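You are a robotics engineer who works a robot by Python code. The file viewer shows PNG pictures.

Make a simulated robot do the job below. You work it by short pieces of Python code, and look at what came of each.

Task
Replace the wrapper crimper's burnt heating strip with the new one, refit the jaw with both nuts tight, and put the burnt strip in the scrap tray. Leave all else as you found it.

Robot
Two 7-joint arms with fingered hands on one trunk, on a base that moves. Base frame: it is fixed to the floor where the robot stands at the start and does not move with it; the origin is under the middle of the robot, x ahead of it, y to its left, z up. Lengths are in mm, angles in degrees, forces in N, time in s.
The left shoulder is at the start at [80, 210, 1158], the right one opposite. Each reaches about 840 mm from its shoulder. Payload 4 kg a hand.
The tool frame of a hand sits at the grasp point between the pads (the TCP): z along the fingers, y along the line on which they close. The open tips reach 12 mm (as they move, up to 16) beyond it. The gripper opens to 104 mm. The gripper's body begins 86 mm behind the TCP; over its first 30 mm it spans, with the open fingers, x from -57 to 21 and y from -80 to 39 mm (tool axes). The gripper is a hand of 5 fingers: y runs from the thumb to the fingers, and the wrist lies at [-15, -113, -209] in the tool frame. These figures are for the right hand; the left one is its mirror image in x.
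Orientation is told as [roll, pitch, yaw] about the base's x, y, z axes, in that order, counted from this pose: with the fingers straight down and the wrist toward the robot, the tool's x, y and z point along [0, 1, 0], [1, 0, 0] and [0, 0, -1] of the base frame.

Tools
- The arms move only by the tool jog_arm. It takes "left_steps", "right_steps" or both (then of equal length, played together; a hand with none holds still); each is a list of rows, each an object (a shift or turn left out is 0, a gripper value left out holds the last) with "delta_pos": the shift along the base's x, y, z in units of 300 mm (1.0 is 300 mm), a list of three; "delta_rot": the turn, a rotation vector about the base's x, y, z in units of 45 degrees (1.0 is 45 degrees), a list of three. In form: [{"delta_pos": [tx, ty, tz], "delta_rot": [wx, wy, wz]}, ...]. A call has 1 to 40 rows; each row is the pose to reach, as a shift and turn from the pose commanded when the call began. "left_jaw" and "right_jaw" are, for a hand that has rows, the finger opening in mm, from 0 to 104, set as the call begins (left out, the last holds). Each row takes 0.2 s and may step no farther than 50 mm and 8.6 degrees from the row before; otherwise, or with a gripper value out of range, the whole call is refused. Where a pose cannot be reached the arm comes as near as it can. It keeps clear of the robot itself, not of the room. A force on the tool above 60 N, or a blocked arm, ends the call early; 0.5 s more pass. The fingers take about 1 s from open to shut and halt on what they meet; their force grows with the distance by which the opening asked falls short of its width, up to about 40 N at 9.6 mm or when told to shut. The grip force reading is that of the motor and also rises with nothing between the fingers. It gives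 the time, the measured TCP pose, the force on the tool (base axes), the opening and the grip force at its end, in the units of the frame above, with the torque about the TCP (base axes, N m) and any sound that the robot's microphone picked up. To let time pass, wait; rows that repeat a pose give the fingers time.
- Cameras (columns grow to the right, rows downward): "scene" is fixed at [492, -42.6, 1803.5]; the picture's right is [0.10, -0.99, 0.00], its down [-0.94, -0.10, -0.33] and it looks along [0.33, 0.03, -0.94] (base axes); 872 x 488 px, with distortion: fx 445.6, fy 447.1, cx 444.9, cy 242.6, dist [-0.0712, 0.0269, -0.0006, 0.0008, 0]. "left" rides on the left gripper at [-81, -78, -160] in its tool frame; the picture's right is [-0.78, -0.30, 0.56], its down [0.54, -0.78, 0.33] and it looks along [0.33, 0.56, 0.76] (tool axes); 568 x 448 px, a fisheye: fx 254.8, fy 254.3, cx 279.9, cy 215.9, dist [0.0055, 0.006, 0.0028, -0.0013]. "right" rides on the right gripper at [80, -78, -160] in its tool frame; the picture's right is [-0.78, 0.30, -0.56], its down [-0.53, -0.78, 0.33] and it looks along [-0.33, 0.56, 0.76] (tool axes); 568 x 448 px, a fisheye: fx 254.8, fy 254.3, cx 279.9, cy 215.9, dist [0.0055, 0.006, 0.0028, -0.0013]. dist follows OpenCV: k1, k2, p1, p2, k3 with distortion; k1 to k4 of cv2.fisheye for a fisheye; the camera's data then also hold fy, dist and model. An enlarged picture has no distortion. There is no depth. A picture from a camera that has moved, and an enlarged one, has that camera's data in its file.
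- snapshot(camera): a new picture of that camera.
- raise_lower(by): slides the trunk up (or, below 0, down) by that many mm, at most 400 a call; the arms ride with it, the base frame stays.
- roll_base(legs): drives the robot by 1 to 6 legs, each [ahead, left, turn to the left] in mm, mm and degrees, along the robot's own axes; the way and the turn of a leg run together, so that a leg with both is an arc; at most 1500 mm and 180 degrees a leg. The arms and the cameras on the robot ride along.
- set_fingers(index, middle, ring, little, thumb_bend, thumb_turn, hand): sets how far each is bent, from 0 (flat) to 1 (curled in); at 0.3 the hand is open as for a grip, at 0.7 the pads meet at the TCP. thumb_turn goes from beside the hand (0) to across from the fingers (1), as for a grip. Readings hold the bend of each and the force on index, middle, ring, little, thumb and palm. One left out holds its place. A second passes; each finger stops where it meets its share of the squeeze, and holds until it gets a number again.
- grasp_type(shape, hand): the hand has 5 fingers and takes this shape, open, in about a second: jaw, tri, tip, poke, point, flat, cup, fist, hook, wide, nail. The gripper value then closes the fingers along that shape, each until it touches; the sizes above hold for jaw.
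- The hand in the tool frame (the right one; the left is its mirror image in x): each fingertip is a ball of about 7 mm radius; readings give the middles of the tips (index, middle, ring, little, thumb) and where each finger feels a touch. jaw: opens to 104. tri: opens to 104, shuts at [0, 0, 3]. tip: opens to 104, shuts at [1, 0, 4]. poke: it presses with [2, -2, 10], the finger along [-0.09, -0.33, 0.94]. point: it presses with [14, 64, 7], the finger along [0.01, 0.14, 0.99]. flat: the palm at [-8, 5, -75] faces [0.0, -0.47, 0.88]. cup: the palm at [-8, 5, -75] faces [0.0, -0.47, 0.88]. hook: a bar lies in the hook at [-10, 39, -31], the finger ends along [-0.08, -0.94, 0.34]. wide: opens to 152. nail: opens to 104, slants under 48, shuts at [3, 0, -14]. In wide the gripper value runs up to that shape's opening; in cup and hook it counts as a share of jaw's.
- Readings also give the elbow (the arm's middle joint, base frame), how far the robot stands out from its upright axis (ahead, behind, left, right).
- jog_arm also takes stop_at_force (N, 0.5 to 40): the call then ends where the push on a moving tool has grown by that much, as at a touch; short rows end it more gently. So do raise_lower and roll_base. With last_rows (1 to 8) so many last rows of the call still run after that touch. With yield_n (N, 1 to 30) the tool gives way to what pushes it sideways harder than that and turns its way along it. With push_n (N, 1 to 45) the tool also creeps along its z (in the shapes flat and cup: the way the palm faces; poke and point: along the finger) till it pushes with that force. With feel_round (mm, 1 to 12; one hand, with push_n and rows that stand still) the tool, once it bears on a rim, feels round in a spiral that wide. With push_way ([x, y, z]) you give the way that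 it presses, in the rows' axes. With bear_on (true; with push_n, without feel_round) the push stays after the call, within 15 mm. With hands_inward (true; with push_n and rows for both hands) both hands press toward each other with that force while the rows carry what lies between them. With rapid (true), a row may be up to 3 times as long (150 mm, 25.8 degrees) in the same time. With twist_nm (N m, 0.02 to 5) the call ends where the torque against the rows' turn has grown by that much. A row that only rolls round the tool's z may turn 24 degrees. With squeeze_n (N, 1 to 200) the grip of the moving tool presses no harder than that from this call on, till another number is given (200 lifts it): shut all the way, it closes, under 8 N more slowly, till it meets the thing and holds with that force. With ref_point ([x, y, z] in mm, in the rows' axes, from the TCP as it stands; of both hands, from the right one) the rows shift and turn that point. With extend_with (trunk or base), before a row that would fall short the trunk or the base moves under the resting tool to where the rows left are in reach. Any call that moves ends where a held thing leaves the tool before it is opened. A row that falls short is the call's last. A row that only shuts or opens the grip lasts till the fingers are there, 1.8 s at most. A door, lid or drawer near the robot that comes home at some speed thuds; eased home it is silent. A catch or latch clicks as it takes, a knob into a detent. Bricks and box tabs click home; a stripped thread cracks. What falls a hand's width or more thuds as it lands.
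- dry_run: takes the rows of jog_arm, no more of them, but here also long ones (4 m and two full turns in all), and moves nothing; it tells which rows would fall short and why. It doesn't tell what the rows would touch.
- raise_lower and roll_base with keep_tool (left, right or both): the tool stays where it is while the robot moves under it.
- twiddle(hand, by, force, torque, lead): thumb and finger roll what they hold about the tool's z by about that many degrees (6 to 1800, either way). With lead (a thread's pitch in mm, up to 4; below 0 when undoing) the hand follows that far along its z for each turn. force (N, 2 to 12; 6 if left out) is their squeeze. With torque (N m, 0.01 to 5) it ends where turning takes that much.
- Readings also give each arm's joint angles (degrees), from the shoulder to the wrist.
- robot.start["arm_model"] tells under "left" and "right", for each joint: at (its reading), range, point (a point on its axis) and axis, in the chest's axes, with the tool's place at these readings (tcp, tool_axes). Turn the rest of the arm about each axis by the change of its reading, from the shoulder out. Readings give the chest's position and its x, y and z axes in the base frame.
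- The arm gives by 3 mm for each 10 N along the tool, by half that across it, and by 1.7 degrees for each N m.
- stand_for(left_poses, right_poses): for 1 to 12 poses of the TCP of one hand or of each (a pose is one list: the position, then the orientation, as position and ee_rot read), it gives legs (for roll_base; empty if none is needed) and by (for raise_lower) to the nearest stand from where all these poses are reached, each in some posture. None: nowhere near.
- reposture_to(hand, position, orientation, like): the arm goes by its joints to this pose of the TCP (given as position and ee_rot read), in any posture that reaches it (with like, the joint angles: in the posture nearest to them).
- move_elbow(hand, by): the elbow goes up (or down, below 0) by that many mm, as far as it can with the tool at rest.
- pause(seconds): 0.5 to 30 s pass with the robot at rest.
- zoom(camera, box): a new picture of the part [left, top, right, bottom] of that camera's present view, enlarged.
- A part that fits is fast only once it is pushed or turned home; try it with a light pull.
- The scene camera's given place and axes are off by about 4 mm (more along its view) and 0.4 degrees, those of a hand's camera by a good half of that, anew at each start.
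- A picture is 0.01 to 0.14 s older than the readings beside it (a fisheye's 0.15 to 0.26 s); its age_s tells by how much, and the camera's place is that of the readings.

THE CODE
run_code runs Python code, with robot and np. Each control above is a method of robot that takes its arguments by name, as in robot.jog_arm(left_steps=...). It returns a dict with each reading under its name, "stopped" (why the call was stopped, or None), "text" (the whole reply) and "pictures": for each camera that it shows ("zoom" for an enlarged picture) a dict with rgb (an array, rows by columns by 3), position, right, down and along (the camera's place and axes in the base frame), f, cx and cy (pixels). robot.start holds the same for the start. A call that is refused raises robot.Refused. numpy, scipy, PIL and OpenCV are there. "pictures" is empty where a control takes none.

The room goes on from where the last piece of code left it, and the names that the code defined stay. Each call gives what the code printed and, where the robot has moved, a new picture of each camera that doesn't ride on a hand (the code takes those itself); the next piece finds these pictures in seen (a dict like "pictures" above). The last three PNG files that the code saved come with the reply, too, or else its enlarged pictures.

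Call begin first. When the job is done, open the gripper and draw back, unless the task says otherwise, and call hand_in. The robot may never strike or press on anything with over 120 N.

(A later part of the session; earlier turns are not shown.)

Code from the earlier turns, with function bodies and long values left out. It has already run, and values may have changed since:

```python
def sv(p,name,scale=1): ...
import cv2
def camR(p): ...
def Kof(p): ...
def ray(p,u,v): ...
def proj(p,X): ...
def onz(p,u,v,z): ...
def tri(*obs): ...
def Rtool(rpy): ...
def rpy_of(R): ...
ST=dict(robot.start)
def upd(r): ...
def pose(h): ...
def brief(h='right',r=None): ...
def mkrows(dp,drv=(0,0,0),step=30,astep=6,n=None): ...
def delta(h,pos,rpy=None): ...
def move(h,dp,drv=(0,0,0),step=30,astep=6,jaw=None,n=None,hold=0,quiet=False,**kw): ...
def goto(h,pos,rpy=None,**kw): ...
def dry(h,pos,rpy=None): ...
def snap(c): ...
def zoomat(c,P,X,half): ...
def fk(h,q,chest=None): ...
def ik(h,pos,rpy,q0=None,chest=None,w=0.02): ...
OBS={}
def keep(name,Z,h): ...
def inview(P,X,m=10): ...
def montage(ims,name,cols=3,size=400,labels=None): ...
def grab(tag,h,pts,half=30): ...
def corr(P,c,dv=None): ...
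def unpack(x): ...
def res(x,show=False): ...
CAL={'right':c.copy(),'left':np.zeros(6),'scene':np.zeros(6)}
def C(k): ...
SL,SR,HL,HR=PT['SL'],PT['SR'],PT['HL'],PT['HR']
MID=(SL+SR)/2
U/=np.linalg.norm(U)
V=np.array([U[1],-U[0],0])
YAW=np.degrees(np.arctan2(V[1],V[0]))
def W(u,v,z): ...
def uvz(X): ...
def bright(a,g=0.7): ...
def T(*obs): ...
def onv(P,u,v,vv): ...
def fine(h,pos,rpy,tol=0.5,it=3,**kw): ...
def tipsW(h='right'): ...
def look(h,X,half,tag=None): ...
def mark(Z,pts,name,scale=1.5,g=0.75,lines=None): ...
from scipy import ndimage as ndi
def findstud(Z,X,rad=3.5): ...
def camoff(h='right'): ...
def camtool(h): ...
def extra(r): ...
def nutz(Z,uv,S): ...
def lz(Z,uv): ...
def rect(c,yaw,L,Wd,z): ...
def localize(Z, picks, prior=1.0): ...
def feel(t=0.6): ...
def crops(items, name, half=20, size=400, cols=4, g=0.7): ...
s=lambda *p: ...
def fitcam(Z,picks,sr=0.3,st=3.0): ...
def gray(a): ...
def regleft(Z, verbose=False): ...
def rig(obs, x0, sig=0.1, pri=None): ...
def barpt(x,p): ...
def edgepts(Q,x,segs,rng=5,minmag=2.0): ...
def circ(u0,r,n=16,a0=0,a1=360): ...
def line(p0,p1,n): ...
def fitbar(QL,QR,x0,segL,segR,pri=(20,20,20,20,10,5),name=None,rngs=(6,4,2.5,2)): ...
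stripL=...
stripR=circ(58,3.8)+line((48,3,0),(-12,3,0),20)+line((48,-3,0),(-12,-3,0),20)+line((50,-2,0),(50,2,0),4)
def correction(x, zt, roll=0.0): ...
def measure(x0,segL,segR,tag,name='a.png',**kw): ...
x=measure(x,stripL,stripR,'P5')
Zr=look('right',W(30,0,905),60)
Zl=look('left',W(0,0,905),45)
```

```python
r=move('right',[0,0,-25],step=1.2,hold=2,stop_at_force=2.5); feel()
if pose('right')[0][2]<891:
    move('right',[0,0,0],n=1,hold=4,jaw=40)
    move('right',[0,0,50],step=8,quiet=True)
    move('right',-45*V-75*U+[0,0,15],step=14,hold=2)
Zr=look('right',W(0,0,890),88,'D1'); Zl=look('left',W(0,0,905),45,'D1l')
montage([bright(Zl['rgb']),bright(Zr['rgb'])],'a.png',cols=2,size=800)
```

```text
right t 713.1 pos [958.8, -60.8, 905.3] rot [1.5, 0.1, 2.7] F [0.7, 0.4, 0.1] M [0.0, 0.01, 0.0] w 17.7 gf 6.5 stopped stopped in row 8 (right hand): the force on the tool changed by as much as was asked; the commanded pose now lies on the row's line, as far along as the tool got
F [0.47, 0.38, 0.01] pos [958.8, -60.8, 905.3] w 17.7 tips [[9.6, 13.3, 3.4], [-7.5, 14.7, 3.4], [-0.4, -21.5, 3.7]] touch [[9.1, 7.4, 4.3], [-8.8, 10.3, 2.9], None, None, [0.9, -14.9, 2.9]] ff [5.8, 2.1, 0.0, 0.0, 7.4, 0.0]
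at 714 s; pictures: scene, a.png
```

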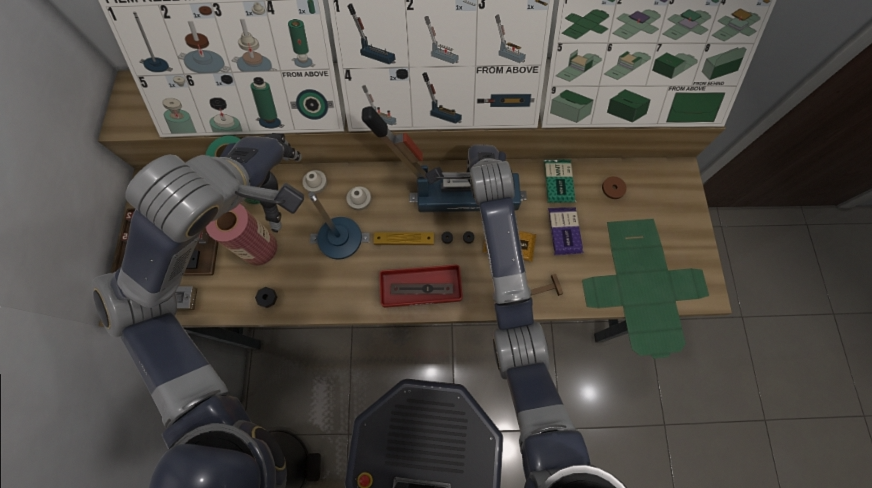

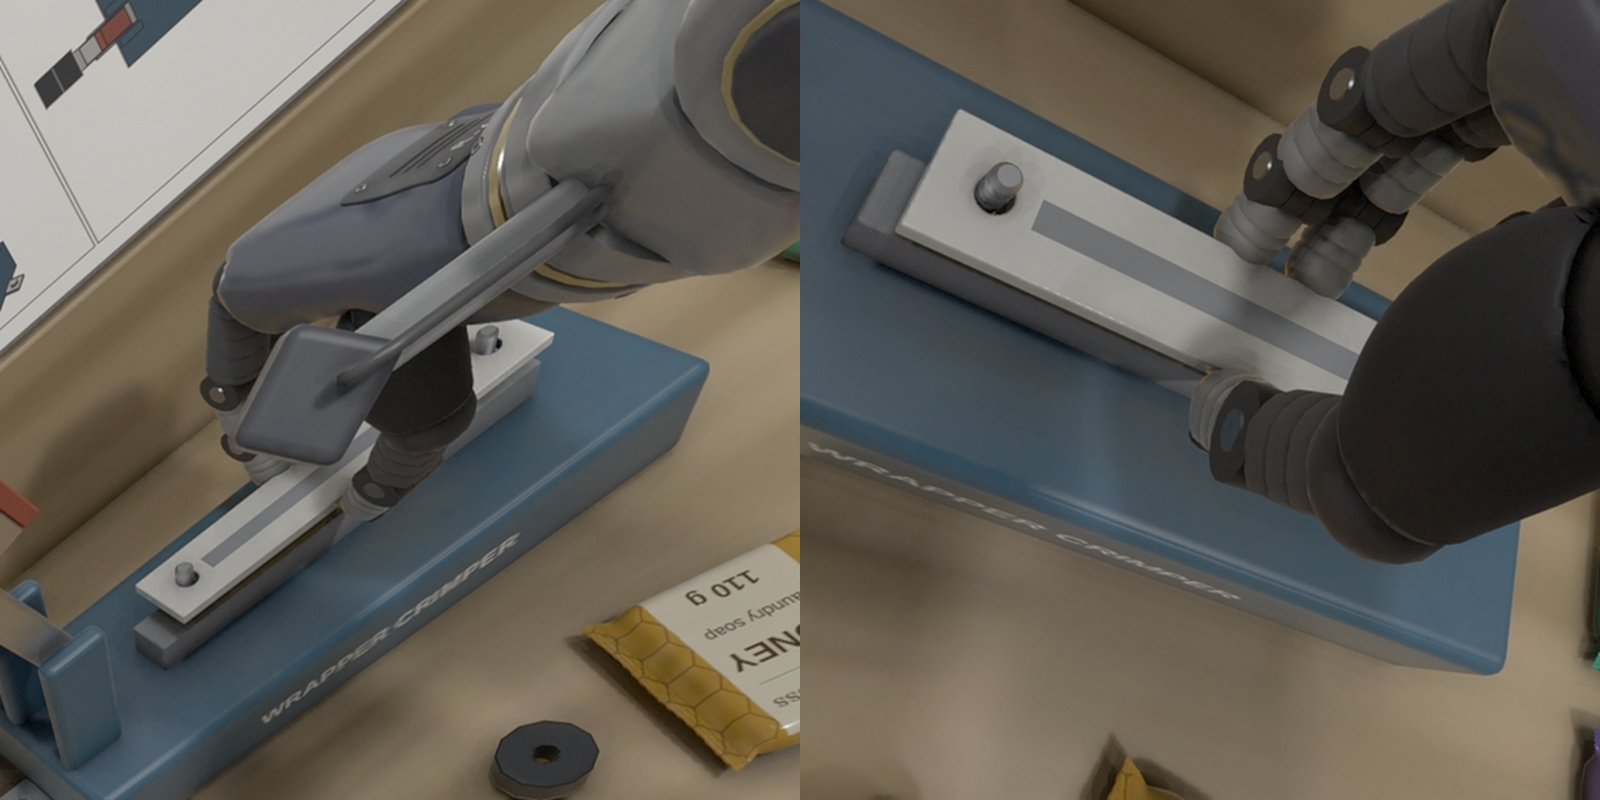

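```python
move('right',0.7*V+0.3*U,n=1,hold=1,quiet=True)
r=move('right',[0,0,-20],step=1.2,hold=2,stop_at_force=3.5); feel()
if pose('right')[0][2]<891:
    move('right',[0,0,0],n=1,hold=4,jaw=40)
    move('right',[0,0,50],step=8,quiet=True)
    move('right',-45*V-75*U+[0,0,15],step=14,hold=2)
Zr=look('right',W(0,0,890),88,'D1'); Zl=look('left',W(0,0,905),45,'D1l')
montage([bright(Zl['rgb']),bright(Zr['rgb'])],'a.png',cols=2,size=800)
```

```text
right t 718.0 pos [959.2, -61.4, 888.7] rot [1.5, 0.1, 2.7] F [-0.4, 1.2, 1.5] M [0.01, -0.03, -0.03] w 17.2 gf 7.2 stopped stopped in row 16 (right hand): the force on the tool changed by as much as was asked; the commanded pose now lies on the row's line, as far along as the tool got
F [-0.01, 0.24, 0.8] pos [959.2, -61.4, 888.7] w 17.2 tips [[9.6, 13.3, 3.4], [-7.5, 14.7, 3.4], [-0.4, -21.5, 3.7]] touch [[8.8, 8.4, 3.8], [-8.5, 9.2, 4.6], None, None, [1.4, -16.1, 3.0]] ff [5.4, 1.7, 0.1, 0.1, 7.0, 0.0]
right t 720.7 pos [959.2, -61.6, 888.3] rot [1.5, 0.1, 2.7] F [0.5, -0.3, 0.6] M [0.02, 0.02, -0.02] w 38.1 gf 0.1 stopped None
right t 724.3 pos [923.9, -141.7, 953.3] rot [1.5, 0.0, 2.7] F [0.4, 0.0, -0.2] M [-0.01, -0.03, -0.02] w 38.1 gf 0.1 stopped None
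at 724 s; pictures: scene, a.png
```

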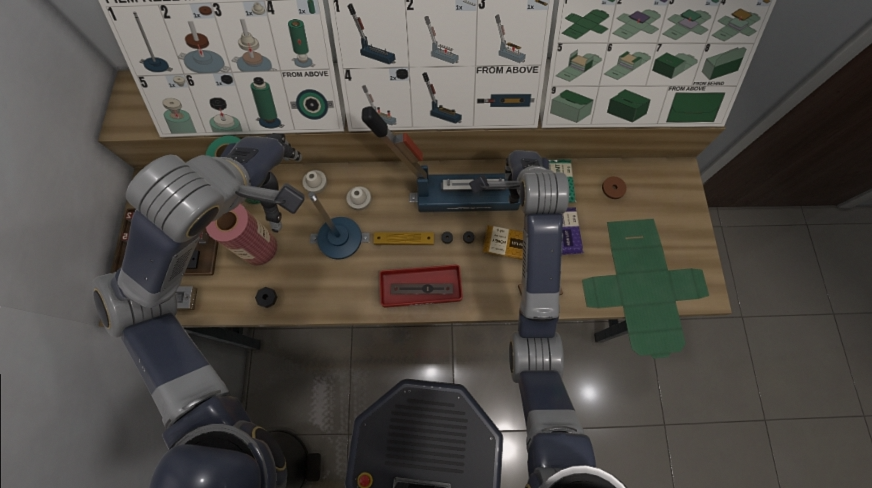

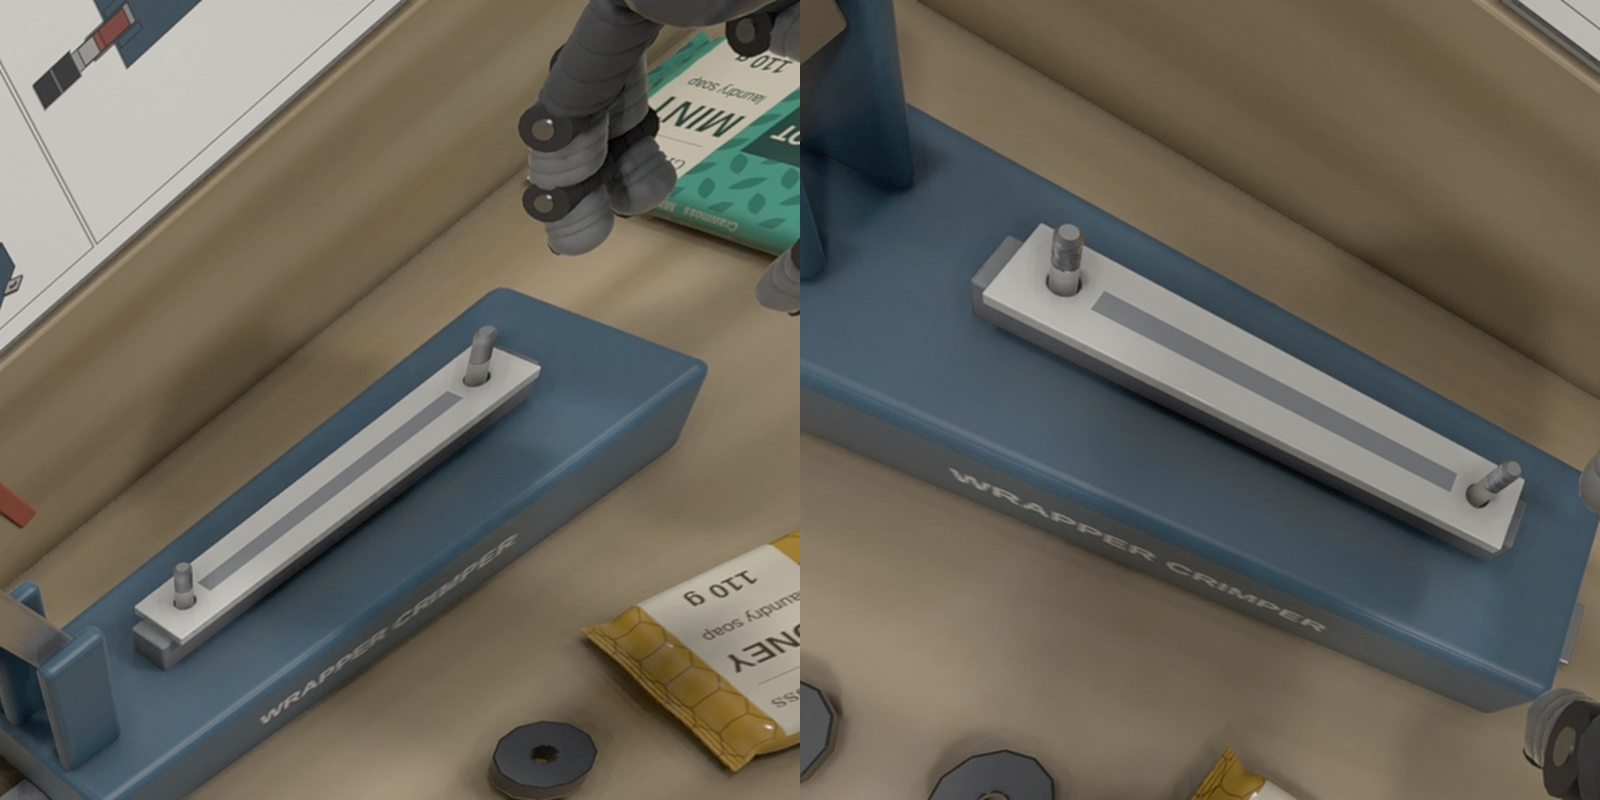

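```python
goto('right',[850,-55,945],[0,0,YAW],step=18,quiet=True)
goto('right',[827,87,885],[0,0,YAW],step=15,quiet=True)
goto('right',[827,87,848],[0,0,YAW],step=10,hold=3)
Z=look('right',np.array([827,87,830])+20*U,80,'JQ0'); mark(Z,[np.array([826,87,831])+58*U]+list(tipsW()[[0,1,4]]),'a.png')
Q=corr(OBS['JP1'],CAL['right'])
print([uvz(onz(Q,*p,831.0)) for p in [(172,160),(155,87),(94,179)]],uvz(OBS['JP1']['tp']))
Q=corr(OBS['JG0'],CAL['right'])
print([uvz(onz(Q,*s(*p),897.5)) for p in [(257,245),(224,123),(128,283)]],uvz(OBS['JG0']['tp']))
```

```text
right t 730.4 pos [827.1, 84.1, 848.1] rot [-0.1, -0.3, 7.4] F [-0.1, 0.1, 0.6] M [-0.04, -0.01, -0.02] w 38.1 gf 0.0 stopped None
[array([ 221.68, -106.69,  831.  ]), array([232.8 , -93.46, 831.  ]), array([ 233.43, -119.69,  831.  ])] [ 163.06 -107.54  831.9 ]
[array([ 55.68,  -0.62, 897.5 ]), array([ 67.55,  12.59, 897.5 ]), array([ 67.28, -14.45, 897.5 ])] [ -0.37   1.06 896.3 ]
at 730 s; pictures: scene, a.png
```

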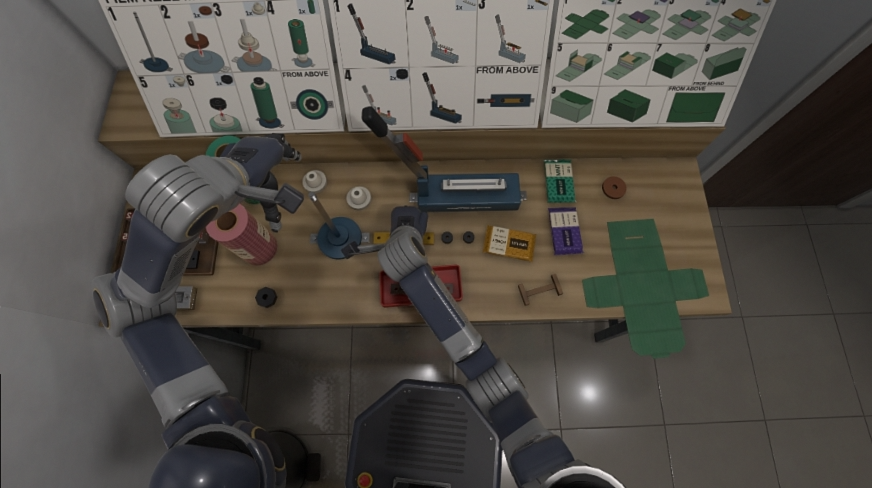

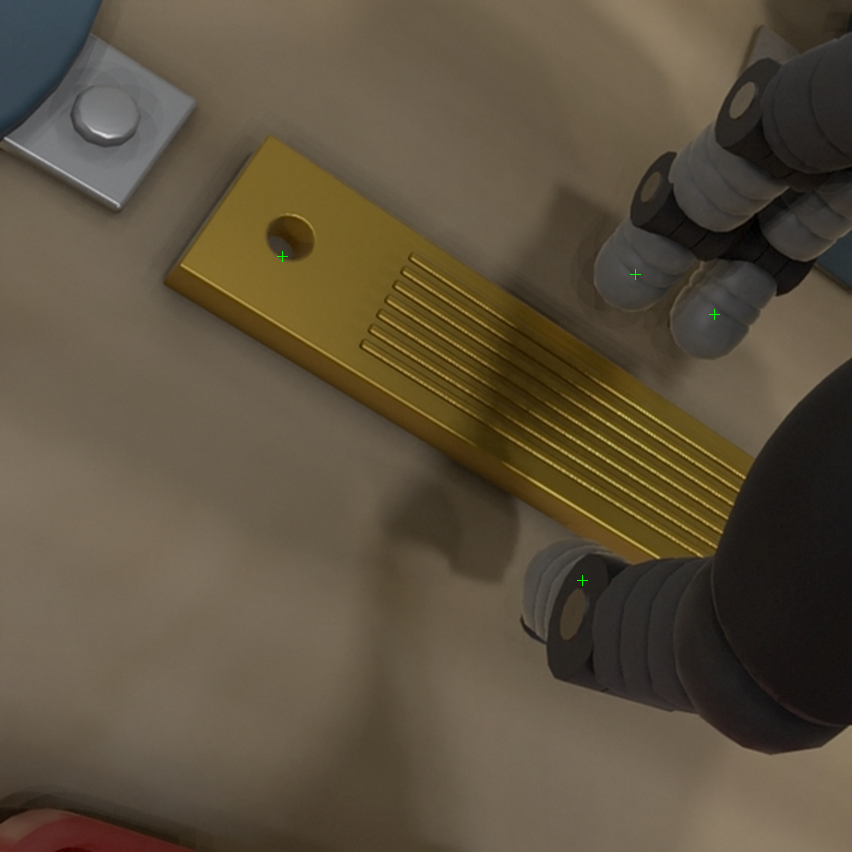

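```python
def relcam(k,uv,z):
    Q=corr(OBS[k],CAL['right']); d=onz(Q,*uv,z)-Q['position']; return np.array([d@U,d@V,d[2]])
a=relcam('JP0',s(253,269),832.0); b=relcam('JQ0',s(290.5,237),831.0); c_=relcam('JP1',(172,160),831.0); print(a,b,c_)
d=b-a
move('right',d[0]*U+d[1]*V+[0,0,-8],[0,0.2,-0.2],step=4,hold=1)
r=move('right',[0,0,-12],step=1.0,stop_at_force=2.5); feel()
Z=look('right',np.array([827,87,830])+20*U,80,'JQ1'); mark(Z,[],'a.png')
```

```text
[ -23.53   80.09 -158.6 ] [ -19.21   86.06 -174.98] [ -22.73   83.41 -158.69]
right t 731.5 pos [832.8, 89.6, 840.2] rot [-0.1, -0.3, 7.5] F [0.2, -1.4, 0.0] M [0.0, -0.04, 0.0] w 38.1 gf 0.0 stopped None
right t 734.1 pos [833.7, 89.7, 832.0] rot [-0.1, -0.2, 7.5] F [0.0, 0.4, -1.0] M [-0.03, 0.0, -0.01] w 39.6 gf 0.1 stopped stopped in row 10 (right hand): the force on the tool changed by as much as was asked; the commanded pose now lies on the row's line, as far along as the tool got
F [0.49, -0.23, 0.2] pos [833.7, 89.8, 832.0] w 39.4 tips [[8.9, 27.1, 4.1], [-8.3, 26.9, 3.6], [-0.6, -27.5, 3.2]] touch None ff [0.0, 0.0, 0.1, 0.1, 0.0, 0.0]
at 735 s; pictures: scene, a.png
```

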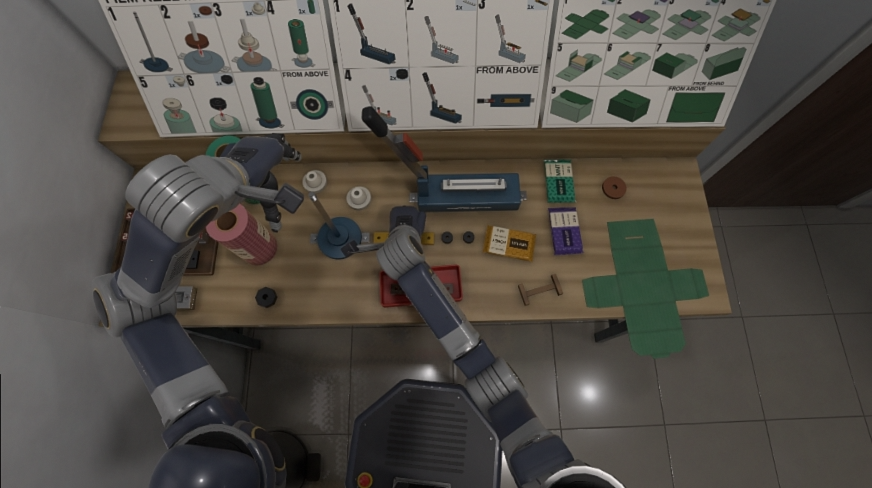

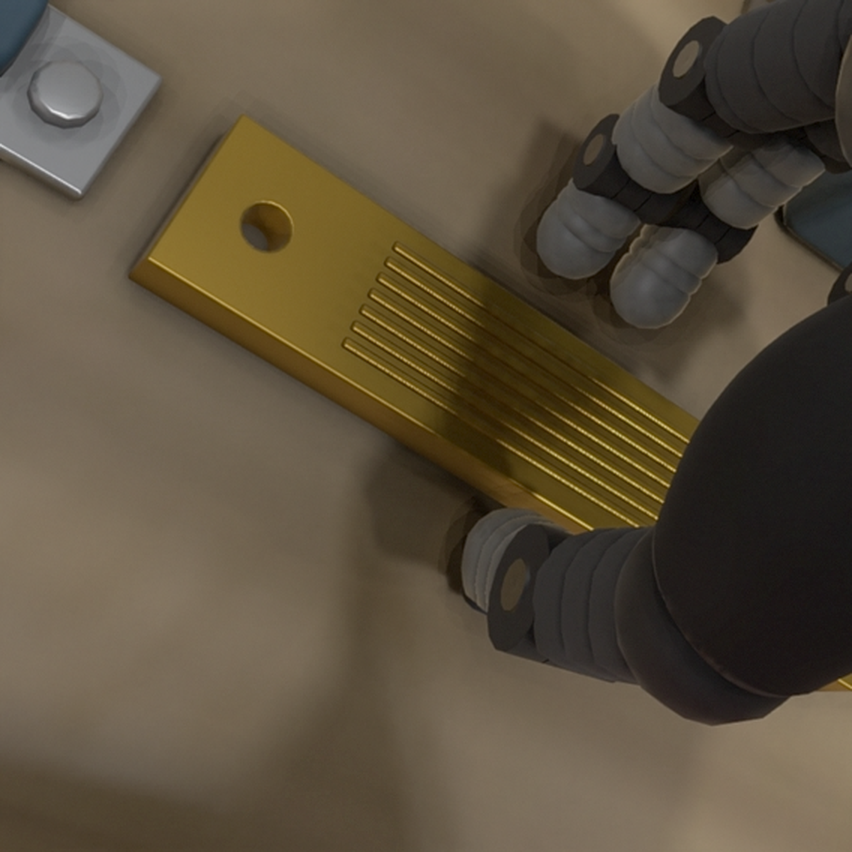

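```python
a=relcam('JG0',s(257,245),897.5); b=relcam('JQ1',s(267,226),831.0); print(a,b)
d=b-a
move('right',np.clip(d[0],-2,2)*U*0.5+np.clip(d[1],-3,3)*V+[0,0,0.2],n=2,hold=1)
move('right',[0,0,0],n=1,hold=8,jaw=0,squeeze_n=14); feel()
Z=look('right',np.array([827,87,830])+20*U,80,'JQ2'); mark(Z,[],'a.png',scale=1)
r=move('right',[0,0,10],step=2,hold=3); feel()
Z=look('right',np.array([827,87,840])+20*U,80,'JQ3'); mark(Z,[],'b.png',scale=1)
```

```text
[ -23.69   81.5  -158.  ] [ -23.83   78.48 -159.39]
right t 735.3 pos [831.5, 90.6, 833.3] rot [0.0, -0.3, 7.5] F [0.7, 0.7, 1.9] M [0.0, 0.04, 0.0] w 39.2 gf 0.1 stopped None
right t 738.1 pos [831.0, 90.5, 833.2] rot [0.0, -0.2, 7.4] F [0.0, 0.5, 0.8] M [0.0, 0.04, -0.04] w 21.4 gf 13.9 stopped None
F [-0.09, 0.28, 0.49] pos [831.0, 90.5, 833.2] w 21.4 tips [[9.0, 17.9, 4.3], [-8.5, 17.3, 3.9], [0.0, -19.9, 3.6]] touch [[9.7, 12.9, 4.5], [-8.0, 13.1, 3.7], None, None, [0.1, -15.8, 3.9]] ff [7.6, 6.2, 0.1, 0.0, 16.3, 0.0]
right t 740.4 pos [831.9, 88.1, 842.5] rot [0.0, -0.3, 7.5] F [0.9, -0.6, -3.1] M [0.01, 0.01, -0.04] w 21.4 gf 13.8 stopped None
F [-0.13, -0.07, -2.79] pos [831.9, 88.1, 842.3] w 21.4 tips [[9.0, 17.9, 4.3], [-8.5, 17.3, 3.9], [0.0, -19.9, 3.6]] touch [[8.9, 12.9, 3.9], [-8.2, 13.4, 4.1], None, None, [-0.9, -15.2, 3.2]] ff [7.1, 6.3, 0.0, 0.1, 13.5, 0.1]
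at 741 s; pictures: scene, a.png, b.png
```

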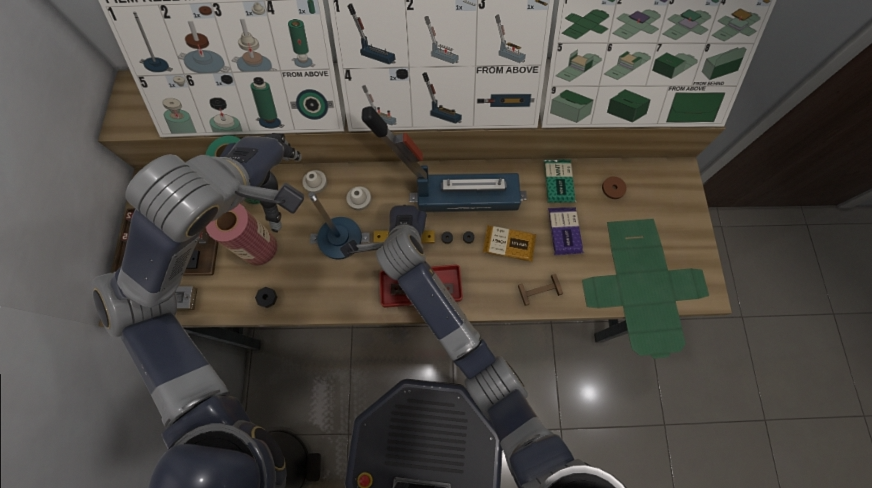

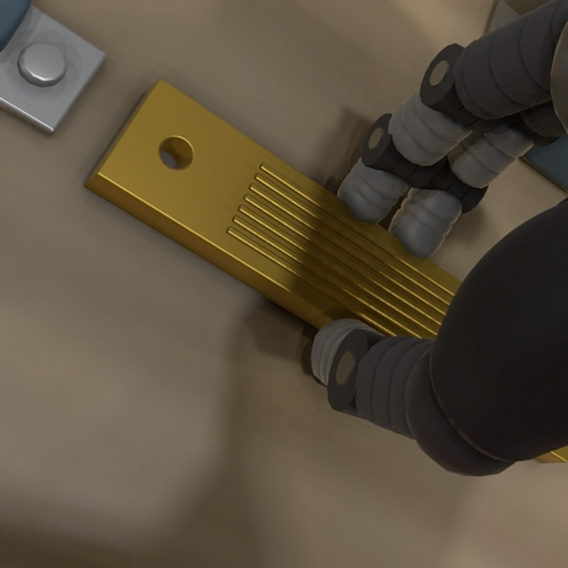

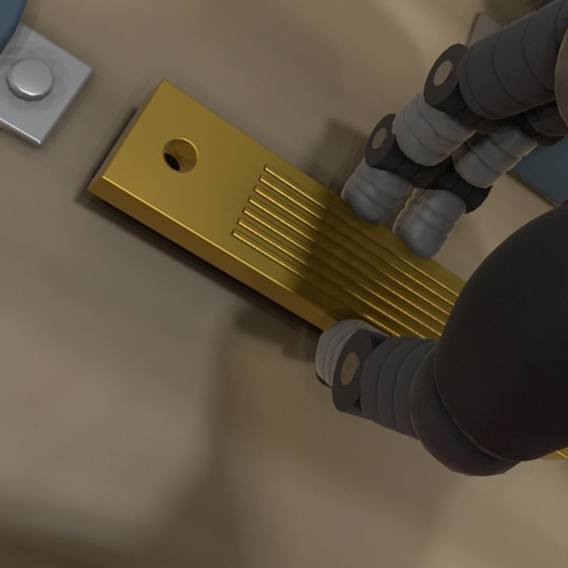

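```python
feel(3)
Z2=look('right',np.array([827,87,840])+20*U,80,'JQ4')
a=gray(OBS['JQ3']['rgb']); b=gray(Z2['rgb']); print('shift',cv2.phaseCorrelate(a[100:228,120:248].copy(),b[100:228,120:248].copy()),OBS['JQ3']['cx'],Z2['cx'],OBS['JQ3']['cy'],Z2['cy'])
move('right',[0,0,25],step=6,quiet=True)
goto('right',[845,-55,885],[0,0,YAW],step=10,quiet=True)
goto('right',[865,-68,938],[0,0,YAW],step=10,quiet=True)
goto('right',[MID[0]+3.5,MID[1],938],[0,0,YAW],step=10,hold=3); feel()
Zr=look('right',W(30,0,925),60,'Q1r'); Zl=look('left',W(0,0,905),45,'Q1l')
montage([bright(Zl['rgb']),bright(Zr['rgb'])],'a.png',cols=2,size=852)
```

```text
F [0.0, 0.01, -3.26] pos [831.9, 88.1, 842.3] w 21.4 tips [[9.0, 17.9, 4.3], [-8.5, 17.3, 3.9], [0.0, -19.9, 3.6]] touch [[9.3, 12.8, 4.0], [-8.2, 12.5, 3.5], None, None, [0.3, -14.7, 2.6]] ff [7.0, 6.3, 0.0, 0.0, 13.4, 0.1]
shift ((-0.017309044666859563, -0.007550491802504666), 0.9830333527643234) 385.7 385.7 133.7 133.7
right t 753.0 pos [956.2, -61.7, 937.1] rot [0.1, -0.1, 7.4] F [0.1, 0.7, -3.3] M [0.02, 0.02, 0.01] w 21.7 gf 14.6 stopped None
F [-0.15, 0.02, -3.36] pos [956.1, -61.6, 937.0] w 21.7 tips [[9.0, 17.9, 4.3], [-8.7, 16.8, 3.2], [0.0, -19.9, 3.6]] touch [[8.8, 12.4, 3.8], [-8.1, 13.7, 3.9], None, None, [0.5, -14.6, 2.6]] ff [7.3, 6.3, 0.0, 0.0, 13.6, 0.0]
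at 754 s; pictures: scene, a.png
```

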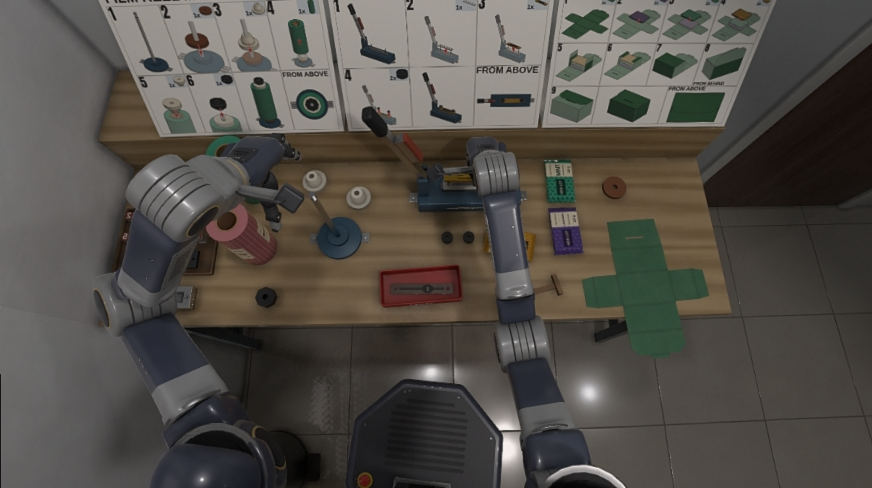

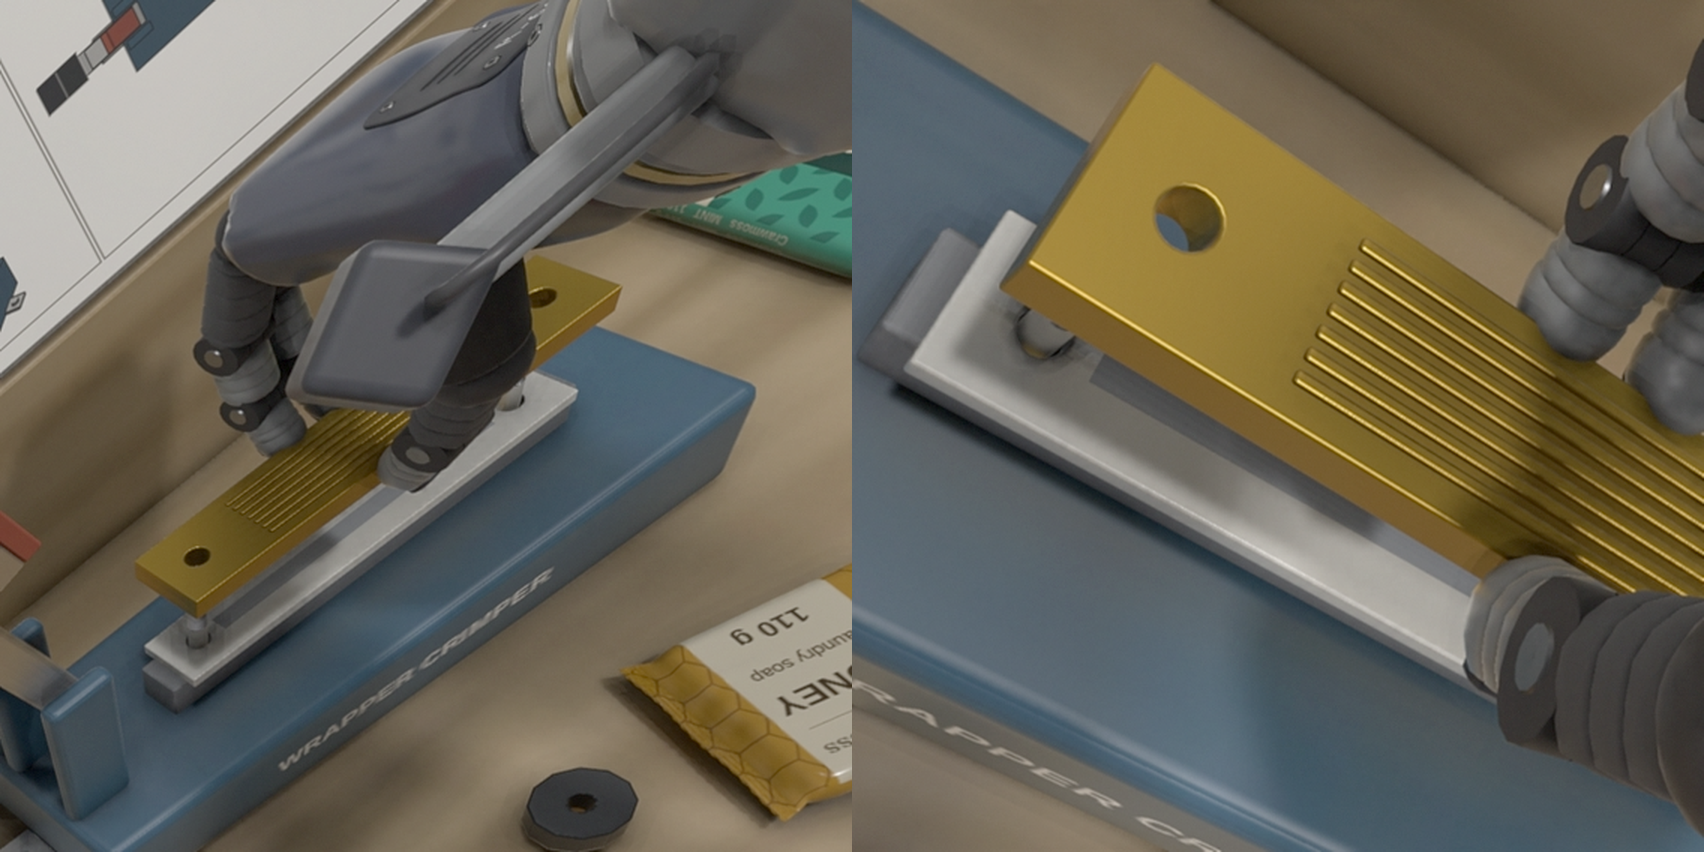

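```python
QL=regleft(OBS['Q1l'],True); QR=corr(OBS['Q1r'],CAL['right'])
x0=rig([(QL,(58,0,0),s(196.5,556.5)),(QL,(-58,0,0),s(540.5,297)),(QR,(58,0,0),s(338,216))],np.array([0,0,934.7,0,0,0]),sig=0.3,pri=np.array([20,20,1,20,2,1]))
jawL=circ(58,3.8)+circ(-58,3.8,12,100,290)+line((66,13,0),(20,13,0),10)+line((-70,-9,0),(-70,9,0),6)
jawR=circ(58,3.8)+line((66,13,0),(22,13,0),20)
x=fitbar(QL,QR,x0,jawL,jawR,pri=(20,20,1,20,2,1.5),name='a.png',rngs=(4,3,2.5,2))
```

```text
reg 5 [ 1.1  -0.62] [0.33 0.34]
pose [ -2.37   0.52 933.85  -1.     1.11  -0.  ] rms 0.15 holeL [ 55.61   1.53 934.97] holeR [-60.35  -0.5  932.72]
n 43 35 medres 0.71 pose [ -0.89  -0.75 936.06  -0.51   1.97  -2.3 ] camshift [-0.15  0.94 -0.82] 
 holeL [ 57.07  -0.27 938.06] holeR [-58.85  -1.23 934.06]
at 754 s; pictures: a.png
```

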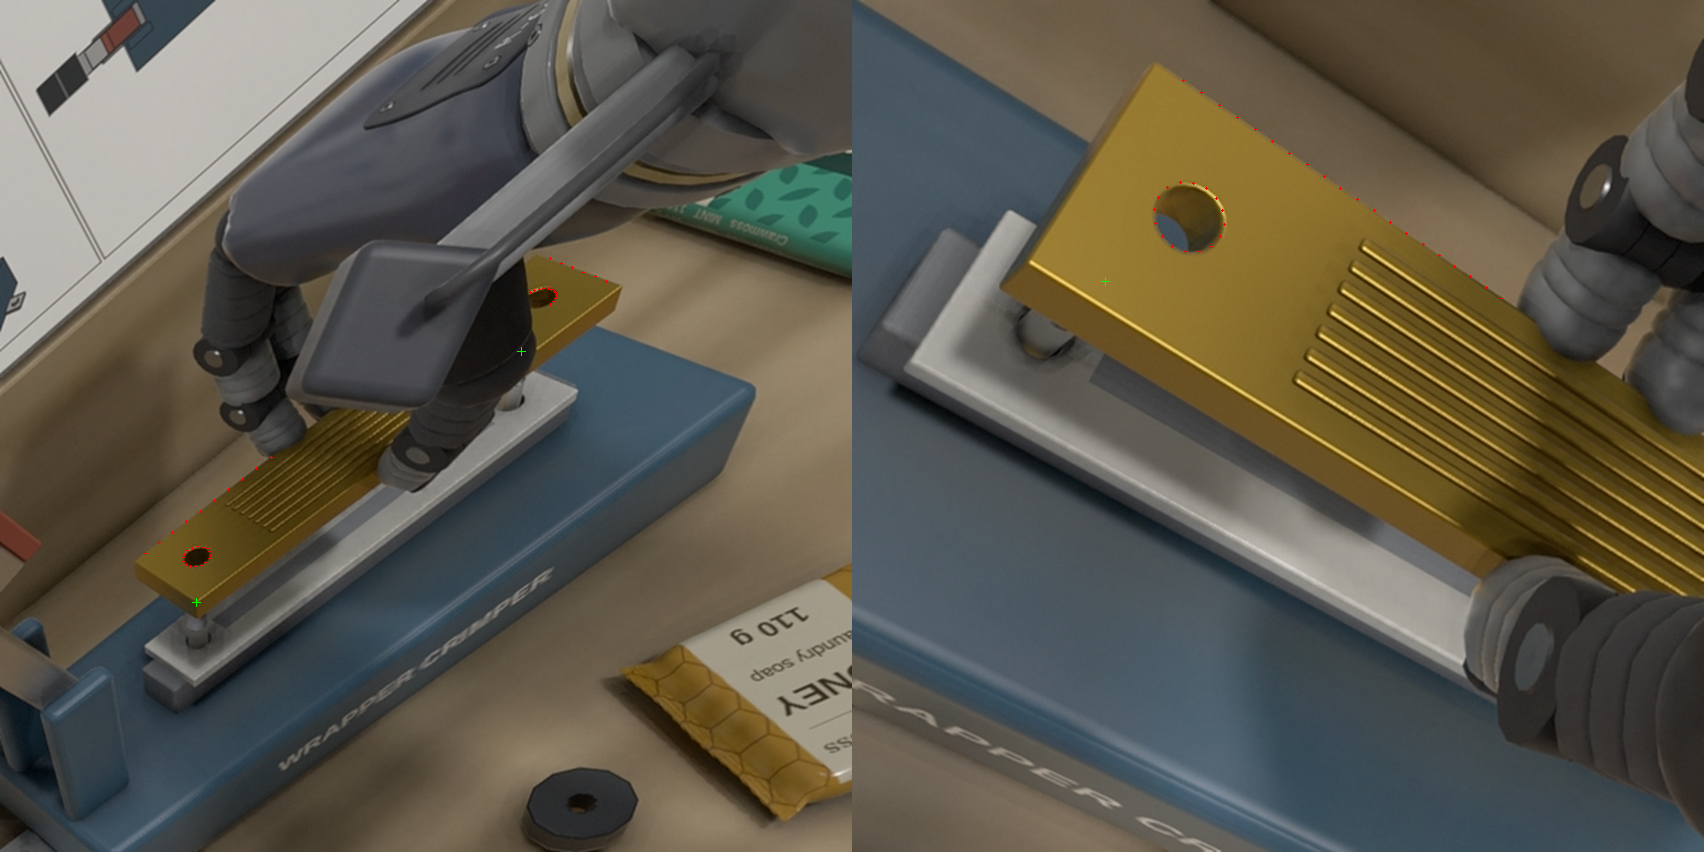

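```python
move('right',1.3*U+0.2*V+[0,0,-8],0.6*np.array([0,0,1])-1.5*V,step=2,hold=4,stop_at_force=2.5)
Zr=look('right',W(30,0,920),60,'Q2r'); Zl=look('left',W(0,0,905),45,'Q2l')
QL=regleft(Zl,True); QR=corr(Zr,CAL['right'])
x=fitbar(QL,QR,np.array([0,0,927.3,0,0,-1]),jawL,jawR,pri=(20,20,0.7,20,1,1.5),name='a.png',rngs=(6,4,3,2.5,2))
# direction of the ribs from their vanishing point
def ribdir(Q,x,vs=(-12.7,-9,-6,-3,0,3,6,9),u0=36,u1=5):
    g=ndi.gaussian_filter(gray(Q['rgb']),0.7); Ns=[]
    for v in vs:
        P=[]
        for u in np.linspace(66 if abs(v)>12 else u0,u1+8*(abs(v)>12),40):
            a=proj(Q,barpt(x,(u,v,0.3))); b=proj(Q,barpt(x,(u,v+1,0.3))); n=(b-a); ss=np.arange(-1.3,1.31,0.04)
            if max(a)>560: continue
            pr=ndi.map_coordinates(g,[a[1]+ss*n[1],a[0]+ss*n[0]],order=3); i=np.argmax(pr)
            if 2<i<len(ss)-3: P.append(a+n*ss[i])
        if len(P)<15: continue
        D=np.array([ray(Q,*p)[1] for p in P])
        for _ in range(3):
            n=np.linalg.svd(D)[2][-1]; e=np.abs(D@n); D=D[e<max(2.5*np.median(e),1e-4)]
        Ns.append(n*len(D))
    d=np.linalg.svd(np.array(Ns))[2][-1]; d*=np.sign(d@U)
    return len(Ns),np.degrees(np.arctan2(-d@V,d@U)).round(2),np.degrees(np.arcsin(d[2])).round(2)
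print('ribs yaw,tilt',ribdir(QR,x))
xq=np.array([163.7,-106.7,831,0,0,0]); Qj=corr(OBS['JQ1'],CAL['right']); hh=uvz(onz(Qj,*s(267,226),831)); xq[:2]=hh[:2]-[58,0]; print('on bench',ribdir(Qj,xq))
```

```text
right t 755.6 pos [958.1, -58.8, 929.0] rot [-1.5, -0.1, 7.9] F [0.7, 0.7, -3.6] M [0.0, 0.03, 0.0] w 21.7 gf 14.3 stopped None
reg 5 [ 1.12 -0.58] [0.35 0.34]
n 41 35 medres 0.76 pose [  0.39   0.81 927.19  -0.08   0.41  -2.84] camshift [0.57 1.23 0.26] 
 holeL [ 58.39   0.88 927.61] holeR [-57.61   0.73 926.78]
ribs yaw,tilt (3, np.float64(8.64), np.float64(17.66))
on bench (8, np.float64(-4.89), np.float64(-11.3))
at 756 s; pictures: scene, a.png
```

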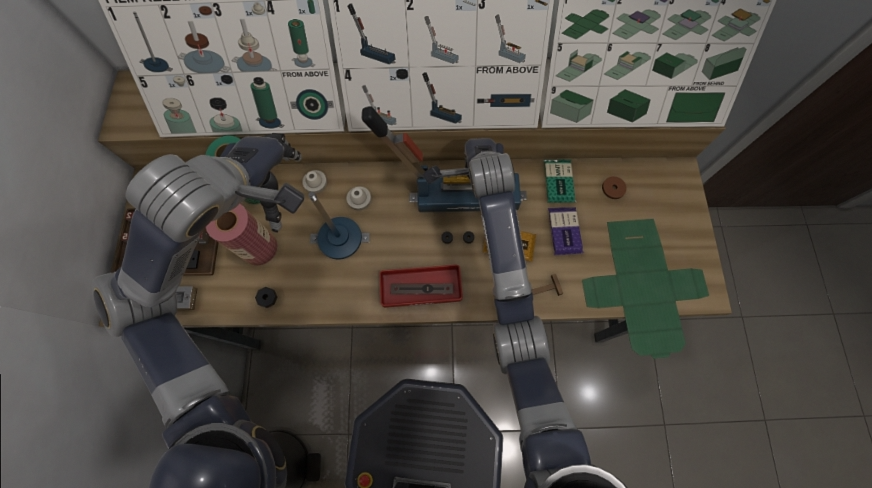

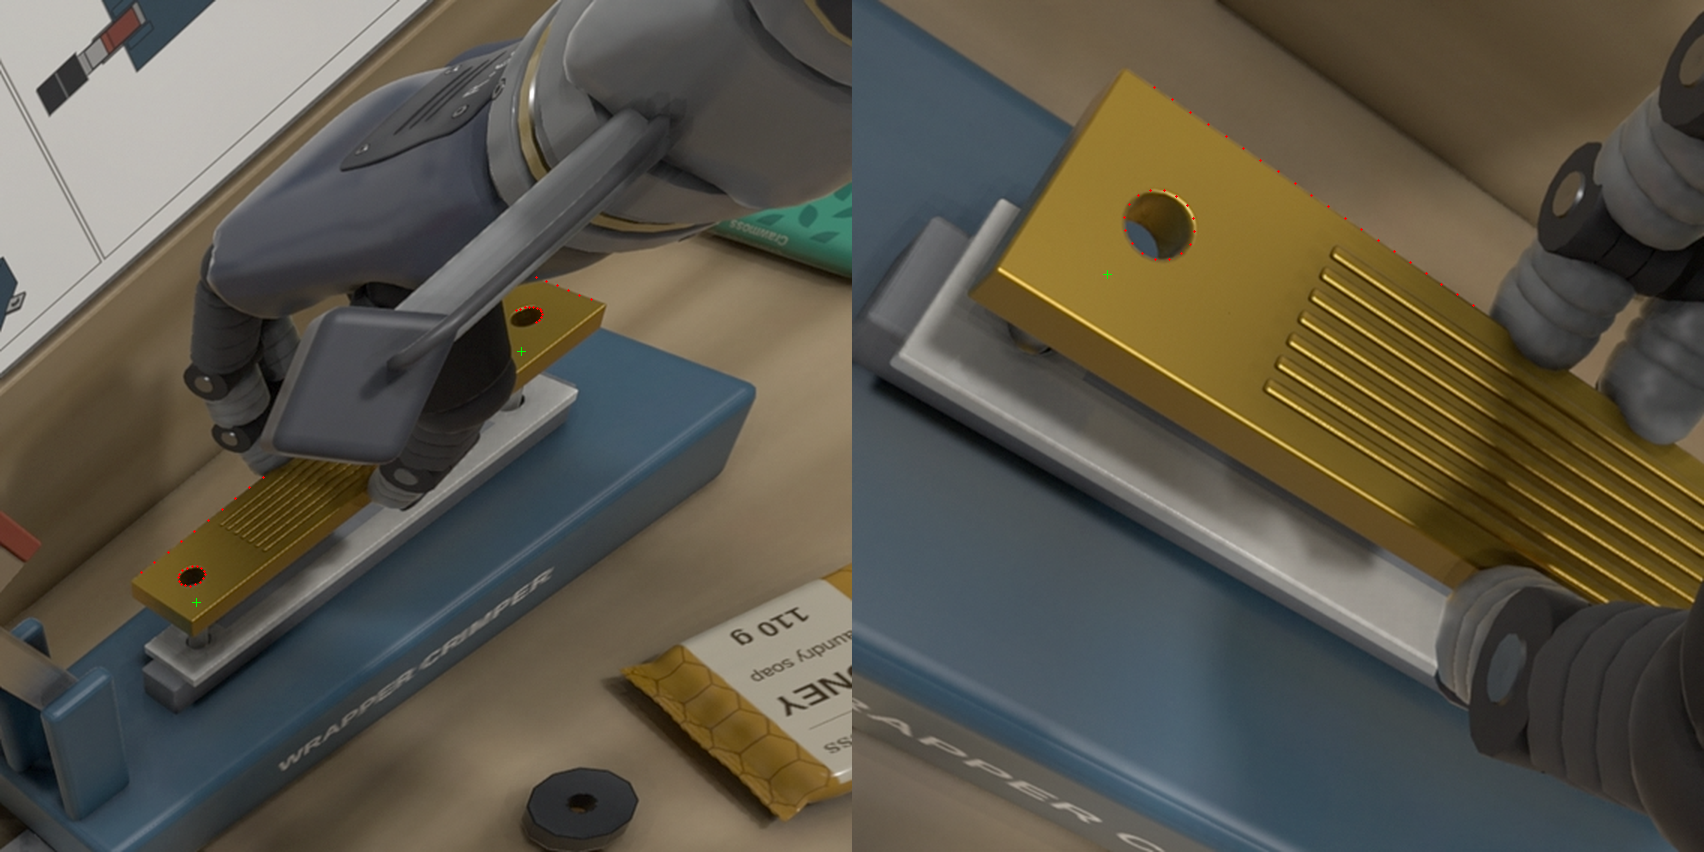

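```python
move('right',-0.3*V-0.2*U+[0,0,-2.5],step=1.5,hold=1,quiet=True)
r=move('right',[0,0,-9],step=0.7,hold=2,stop_at_force=2.2); feel()
Zr=look('right',W(30,0,910),60); Zl=look('left',W(0,0,905),45)
montage([bright(Zl['rgb']),bright(Zr['rgb'])],'a.png',cols=2,size=800)
```

```text
right t 760.1 pos [956.7, -59.8, 918.8] rot [-1.5, -0.1, 7.9] F [1.1, 0.6, -3.0] M [0.02, -0.01, -0.02] w 21.5 gf 14.4 stopped None
F [0.45, 0.9, -3.32] pos [956.7, -59.8, 918.8] w 21.5 tips [[9.0, 17.9, 4.3], [-9.4, 18.6, 3.6], [0.0, -19.9, 3.6]] touch [[9.4, 13.2, 3.7], [-8.3, 12.6, 4.4], None, None, [-0.1, -15.0, 3.0]] ff [7.5, 7.1, 0.0, 0.0, 13.8, 0.1]
at 761 s; pictures: scene, a.png
```

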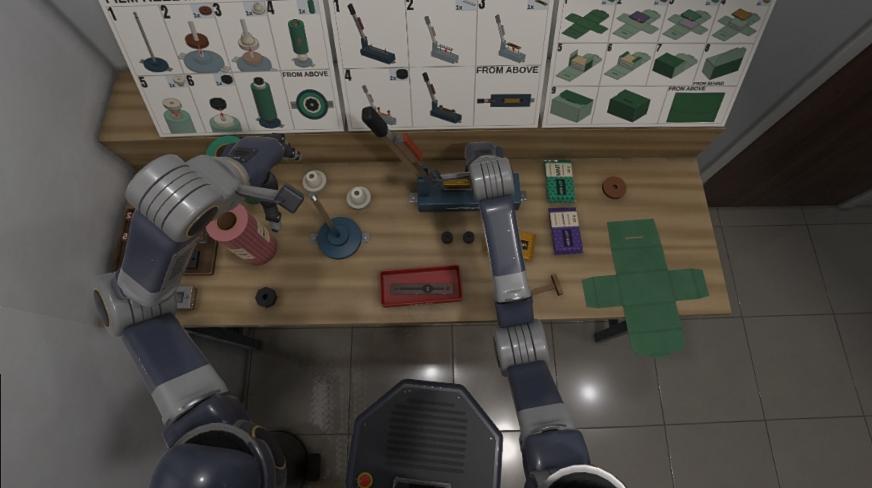

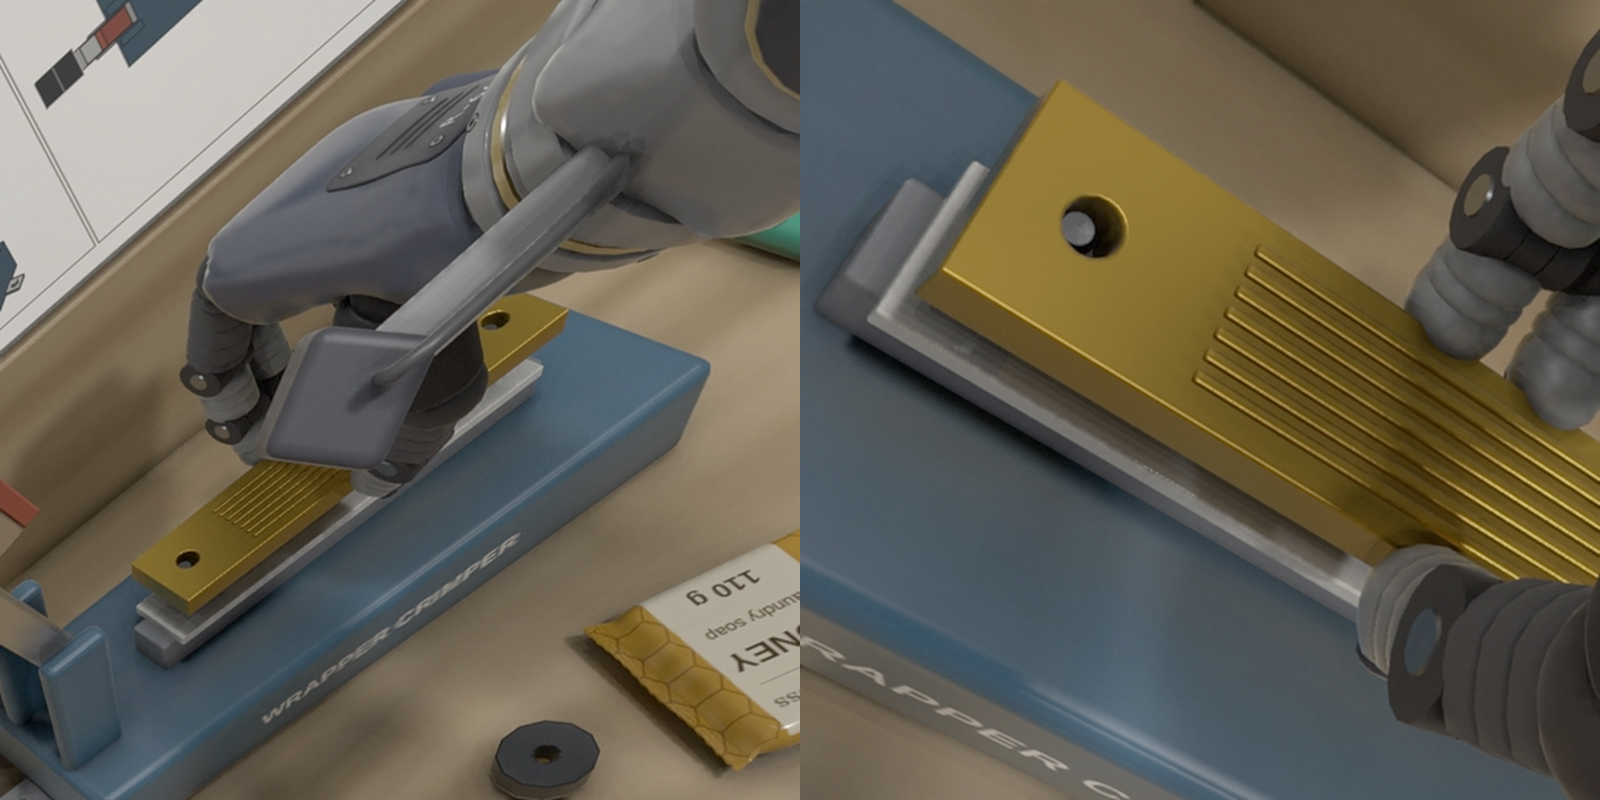

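```python
move('right',0.6*U+0.3*V,n=1,hold=1,quiet=True)
for i in range(4):
    z=pose('right')[0][2]
    r=move('right',[0,0,895.5-z],step=1.2,hold=1,stop_at_force=5); feel()
    if pose('right')[0][2]<900.8: break
    F=np.array(ST['right_mean force']); move('right',np.clip([F[0],F[1],0],-1,1)*0.5,n=1,hold=1,quiet=True)
if pose('right')[0][2]<900.8:
    move('right',[0,0,0],n=1,hold=4,jaw=40)
    move('right',[0,0,45],step=8,quiet=True)
    goto('right',W(-75,-45,955),[0,0,YAW],step=14,hold=2)
Zr=look('right',W(0,0,890),88,'D2'); Zl=look('left',W(0,0,905),45,'D2l')
montage([bright(Zl['rgb']),bright(Zr['rgb'])],'a.png',cols=2,size=800)
```

```text
right t 765.6 pos [956.5, -59.9, 900.3] rot [-1.5, 0.0, 7.9] F [0.6, 0.8, -2.7] M [-0.01, 0.0, 0.02] w 22.1 gf 13.7 stopped stopped in row 20 (right hand): the force on the tool changed by as much as was asked; the commanded pose now lies on the row's line, as far along as the tool got
F [0.01, -0.21, -1.88] pos [956.6, -60.0, 900.3] w 22.1 tips [[8.9, 16.3, 4.4], [-8.4, 17.4, 3.0], [0.0, -19.9, 3.6]] touch [[9.0, 13.1, 4.3], [-8.0, 12.9, 2.8], None, None, [-0.2, -14.7, 3.3]] ff [6.6, 7.7, 0.0, 0.0, 14.4, 0.1]
right t 768.2 pos [956.5, -60.6, 899.3] rot [-1.5, -0.1, 7.9] F [0.0, 0.3, 0.1] M [0.02, -0.03, -0.01] w 38.6 gf 0.0 stopped None
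right t 771.9 pos [919.8, -141.1, 955.5] rot [0.0, -0.1, 7.2] F [0.5, 0.0, 0.1] M [0.0, 0.01, -0.02] w 38.6 gf 0.0 stopped None
at 772 s; pictures: scene, a.png
```

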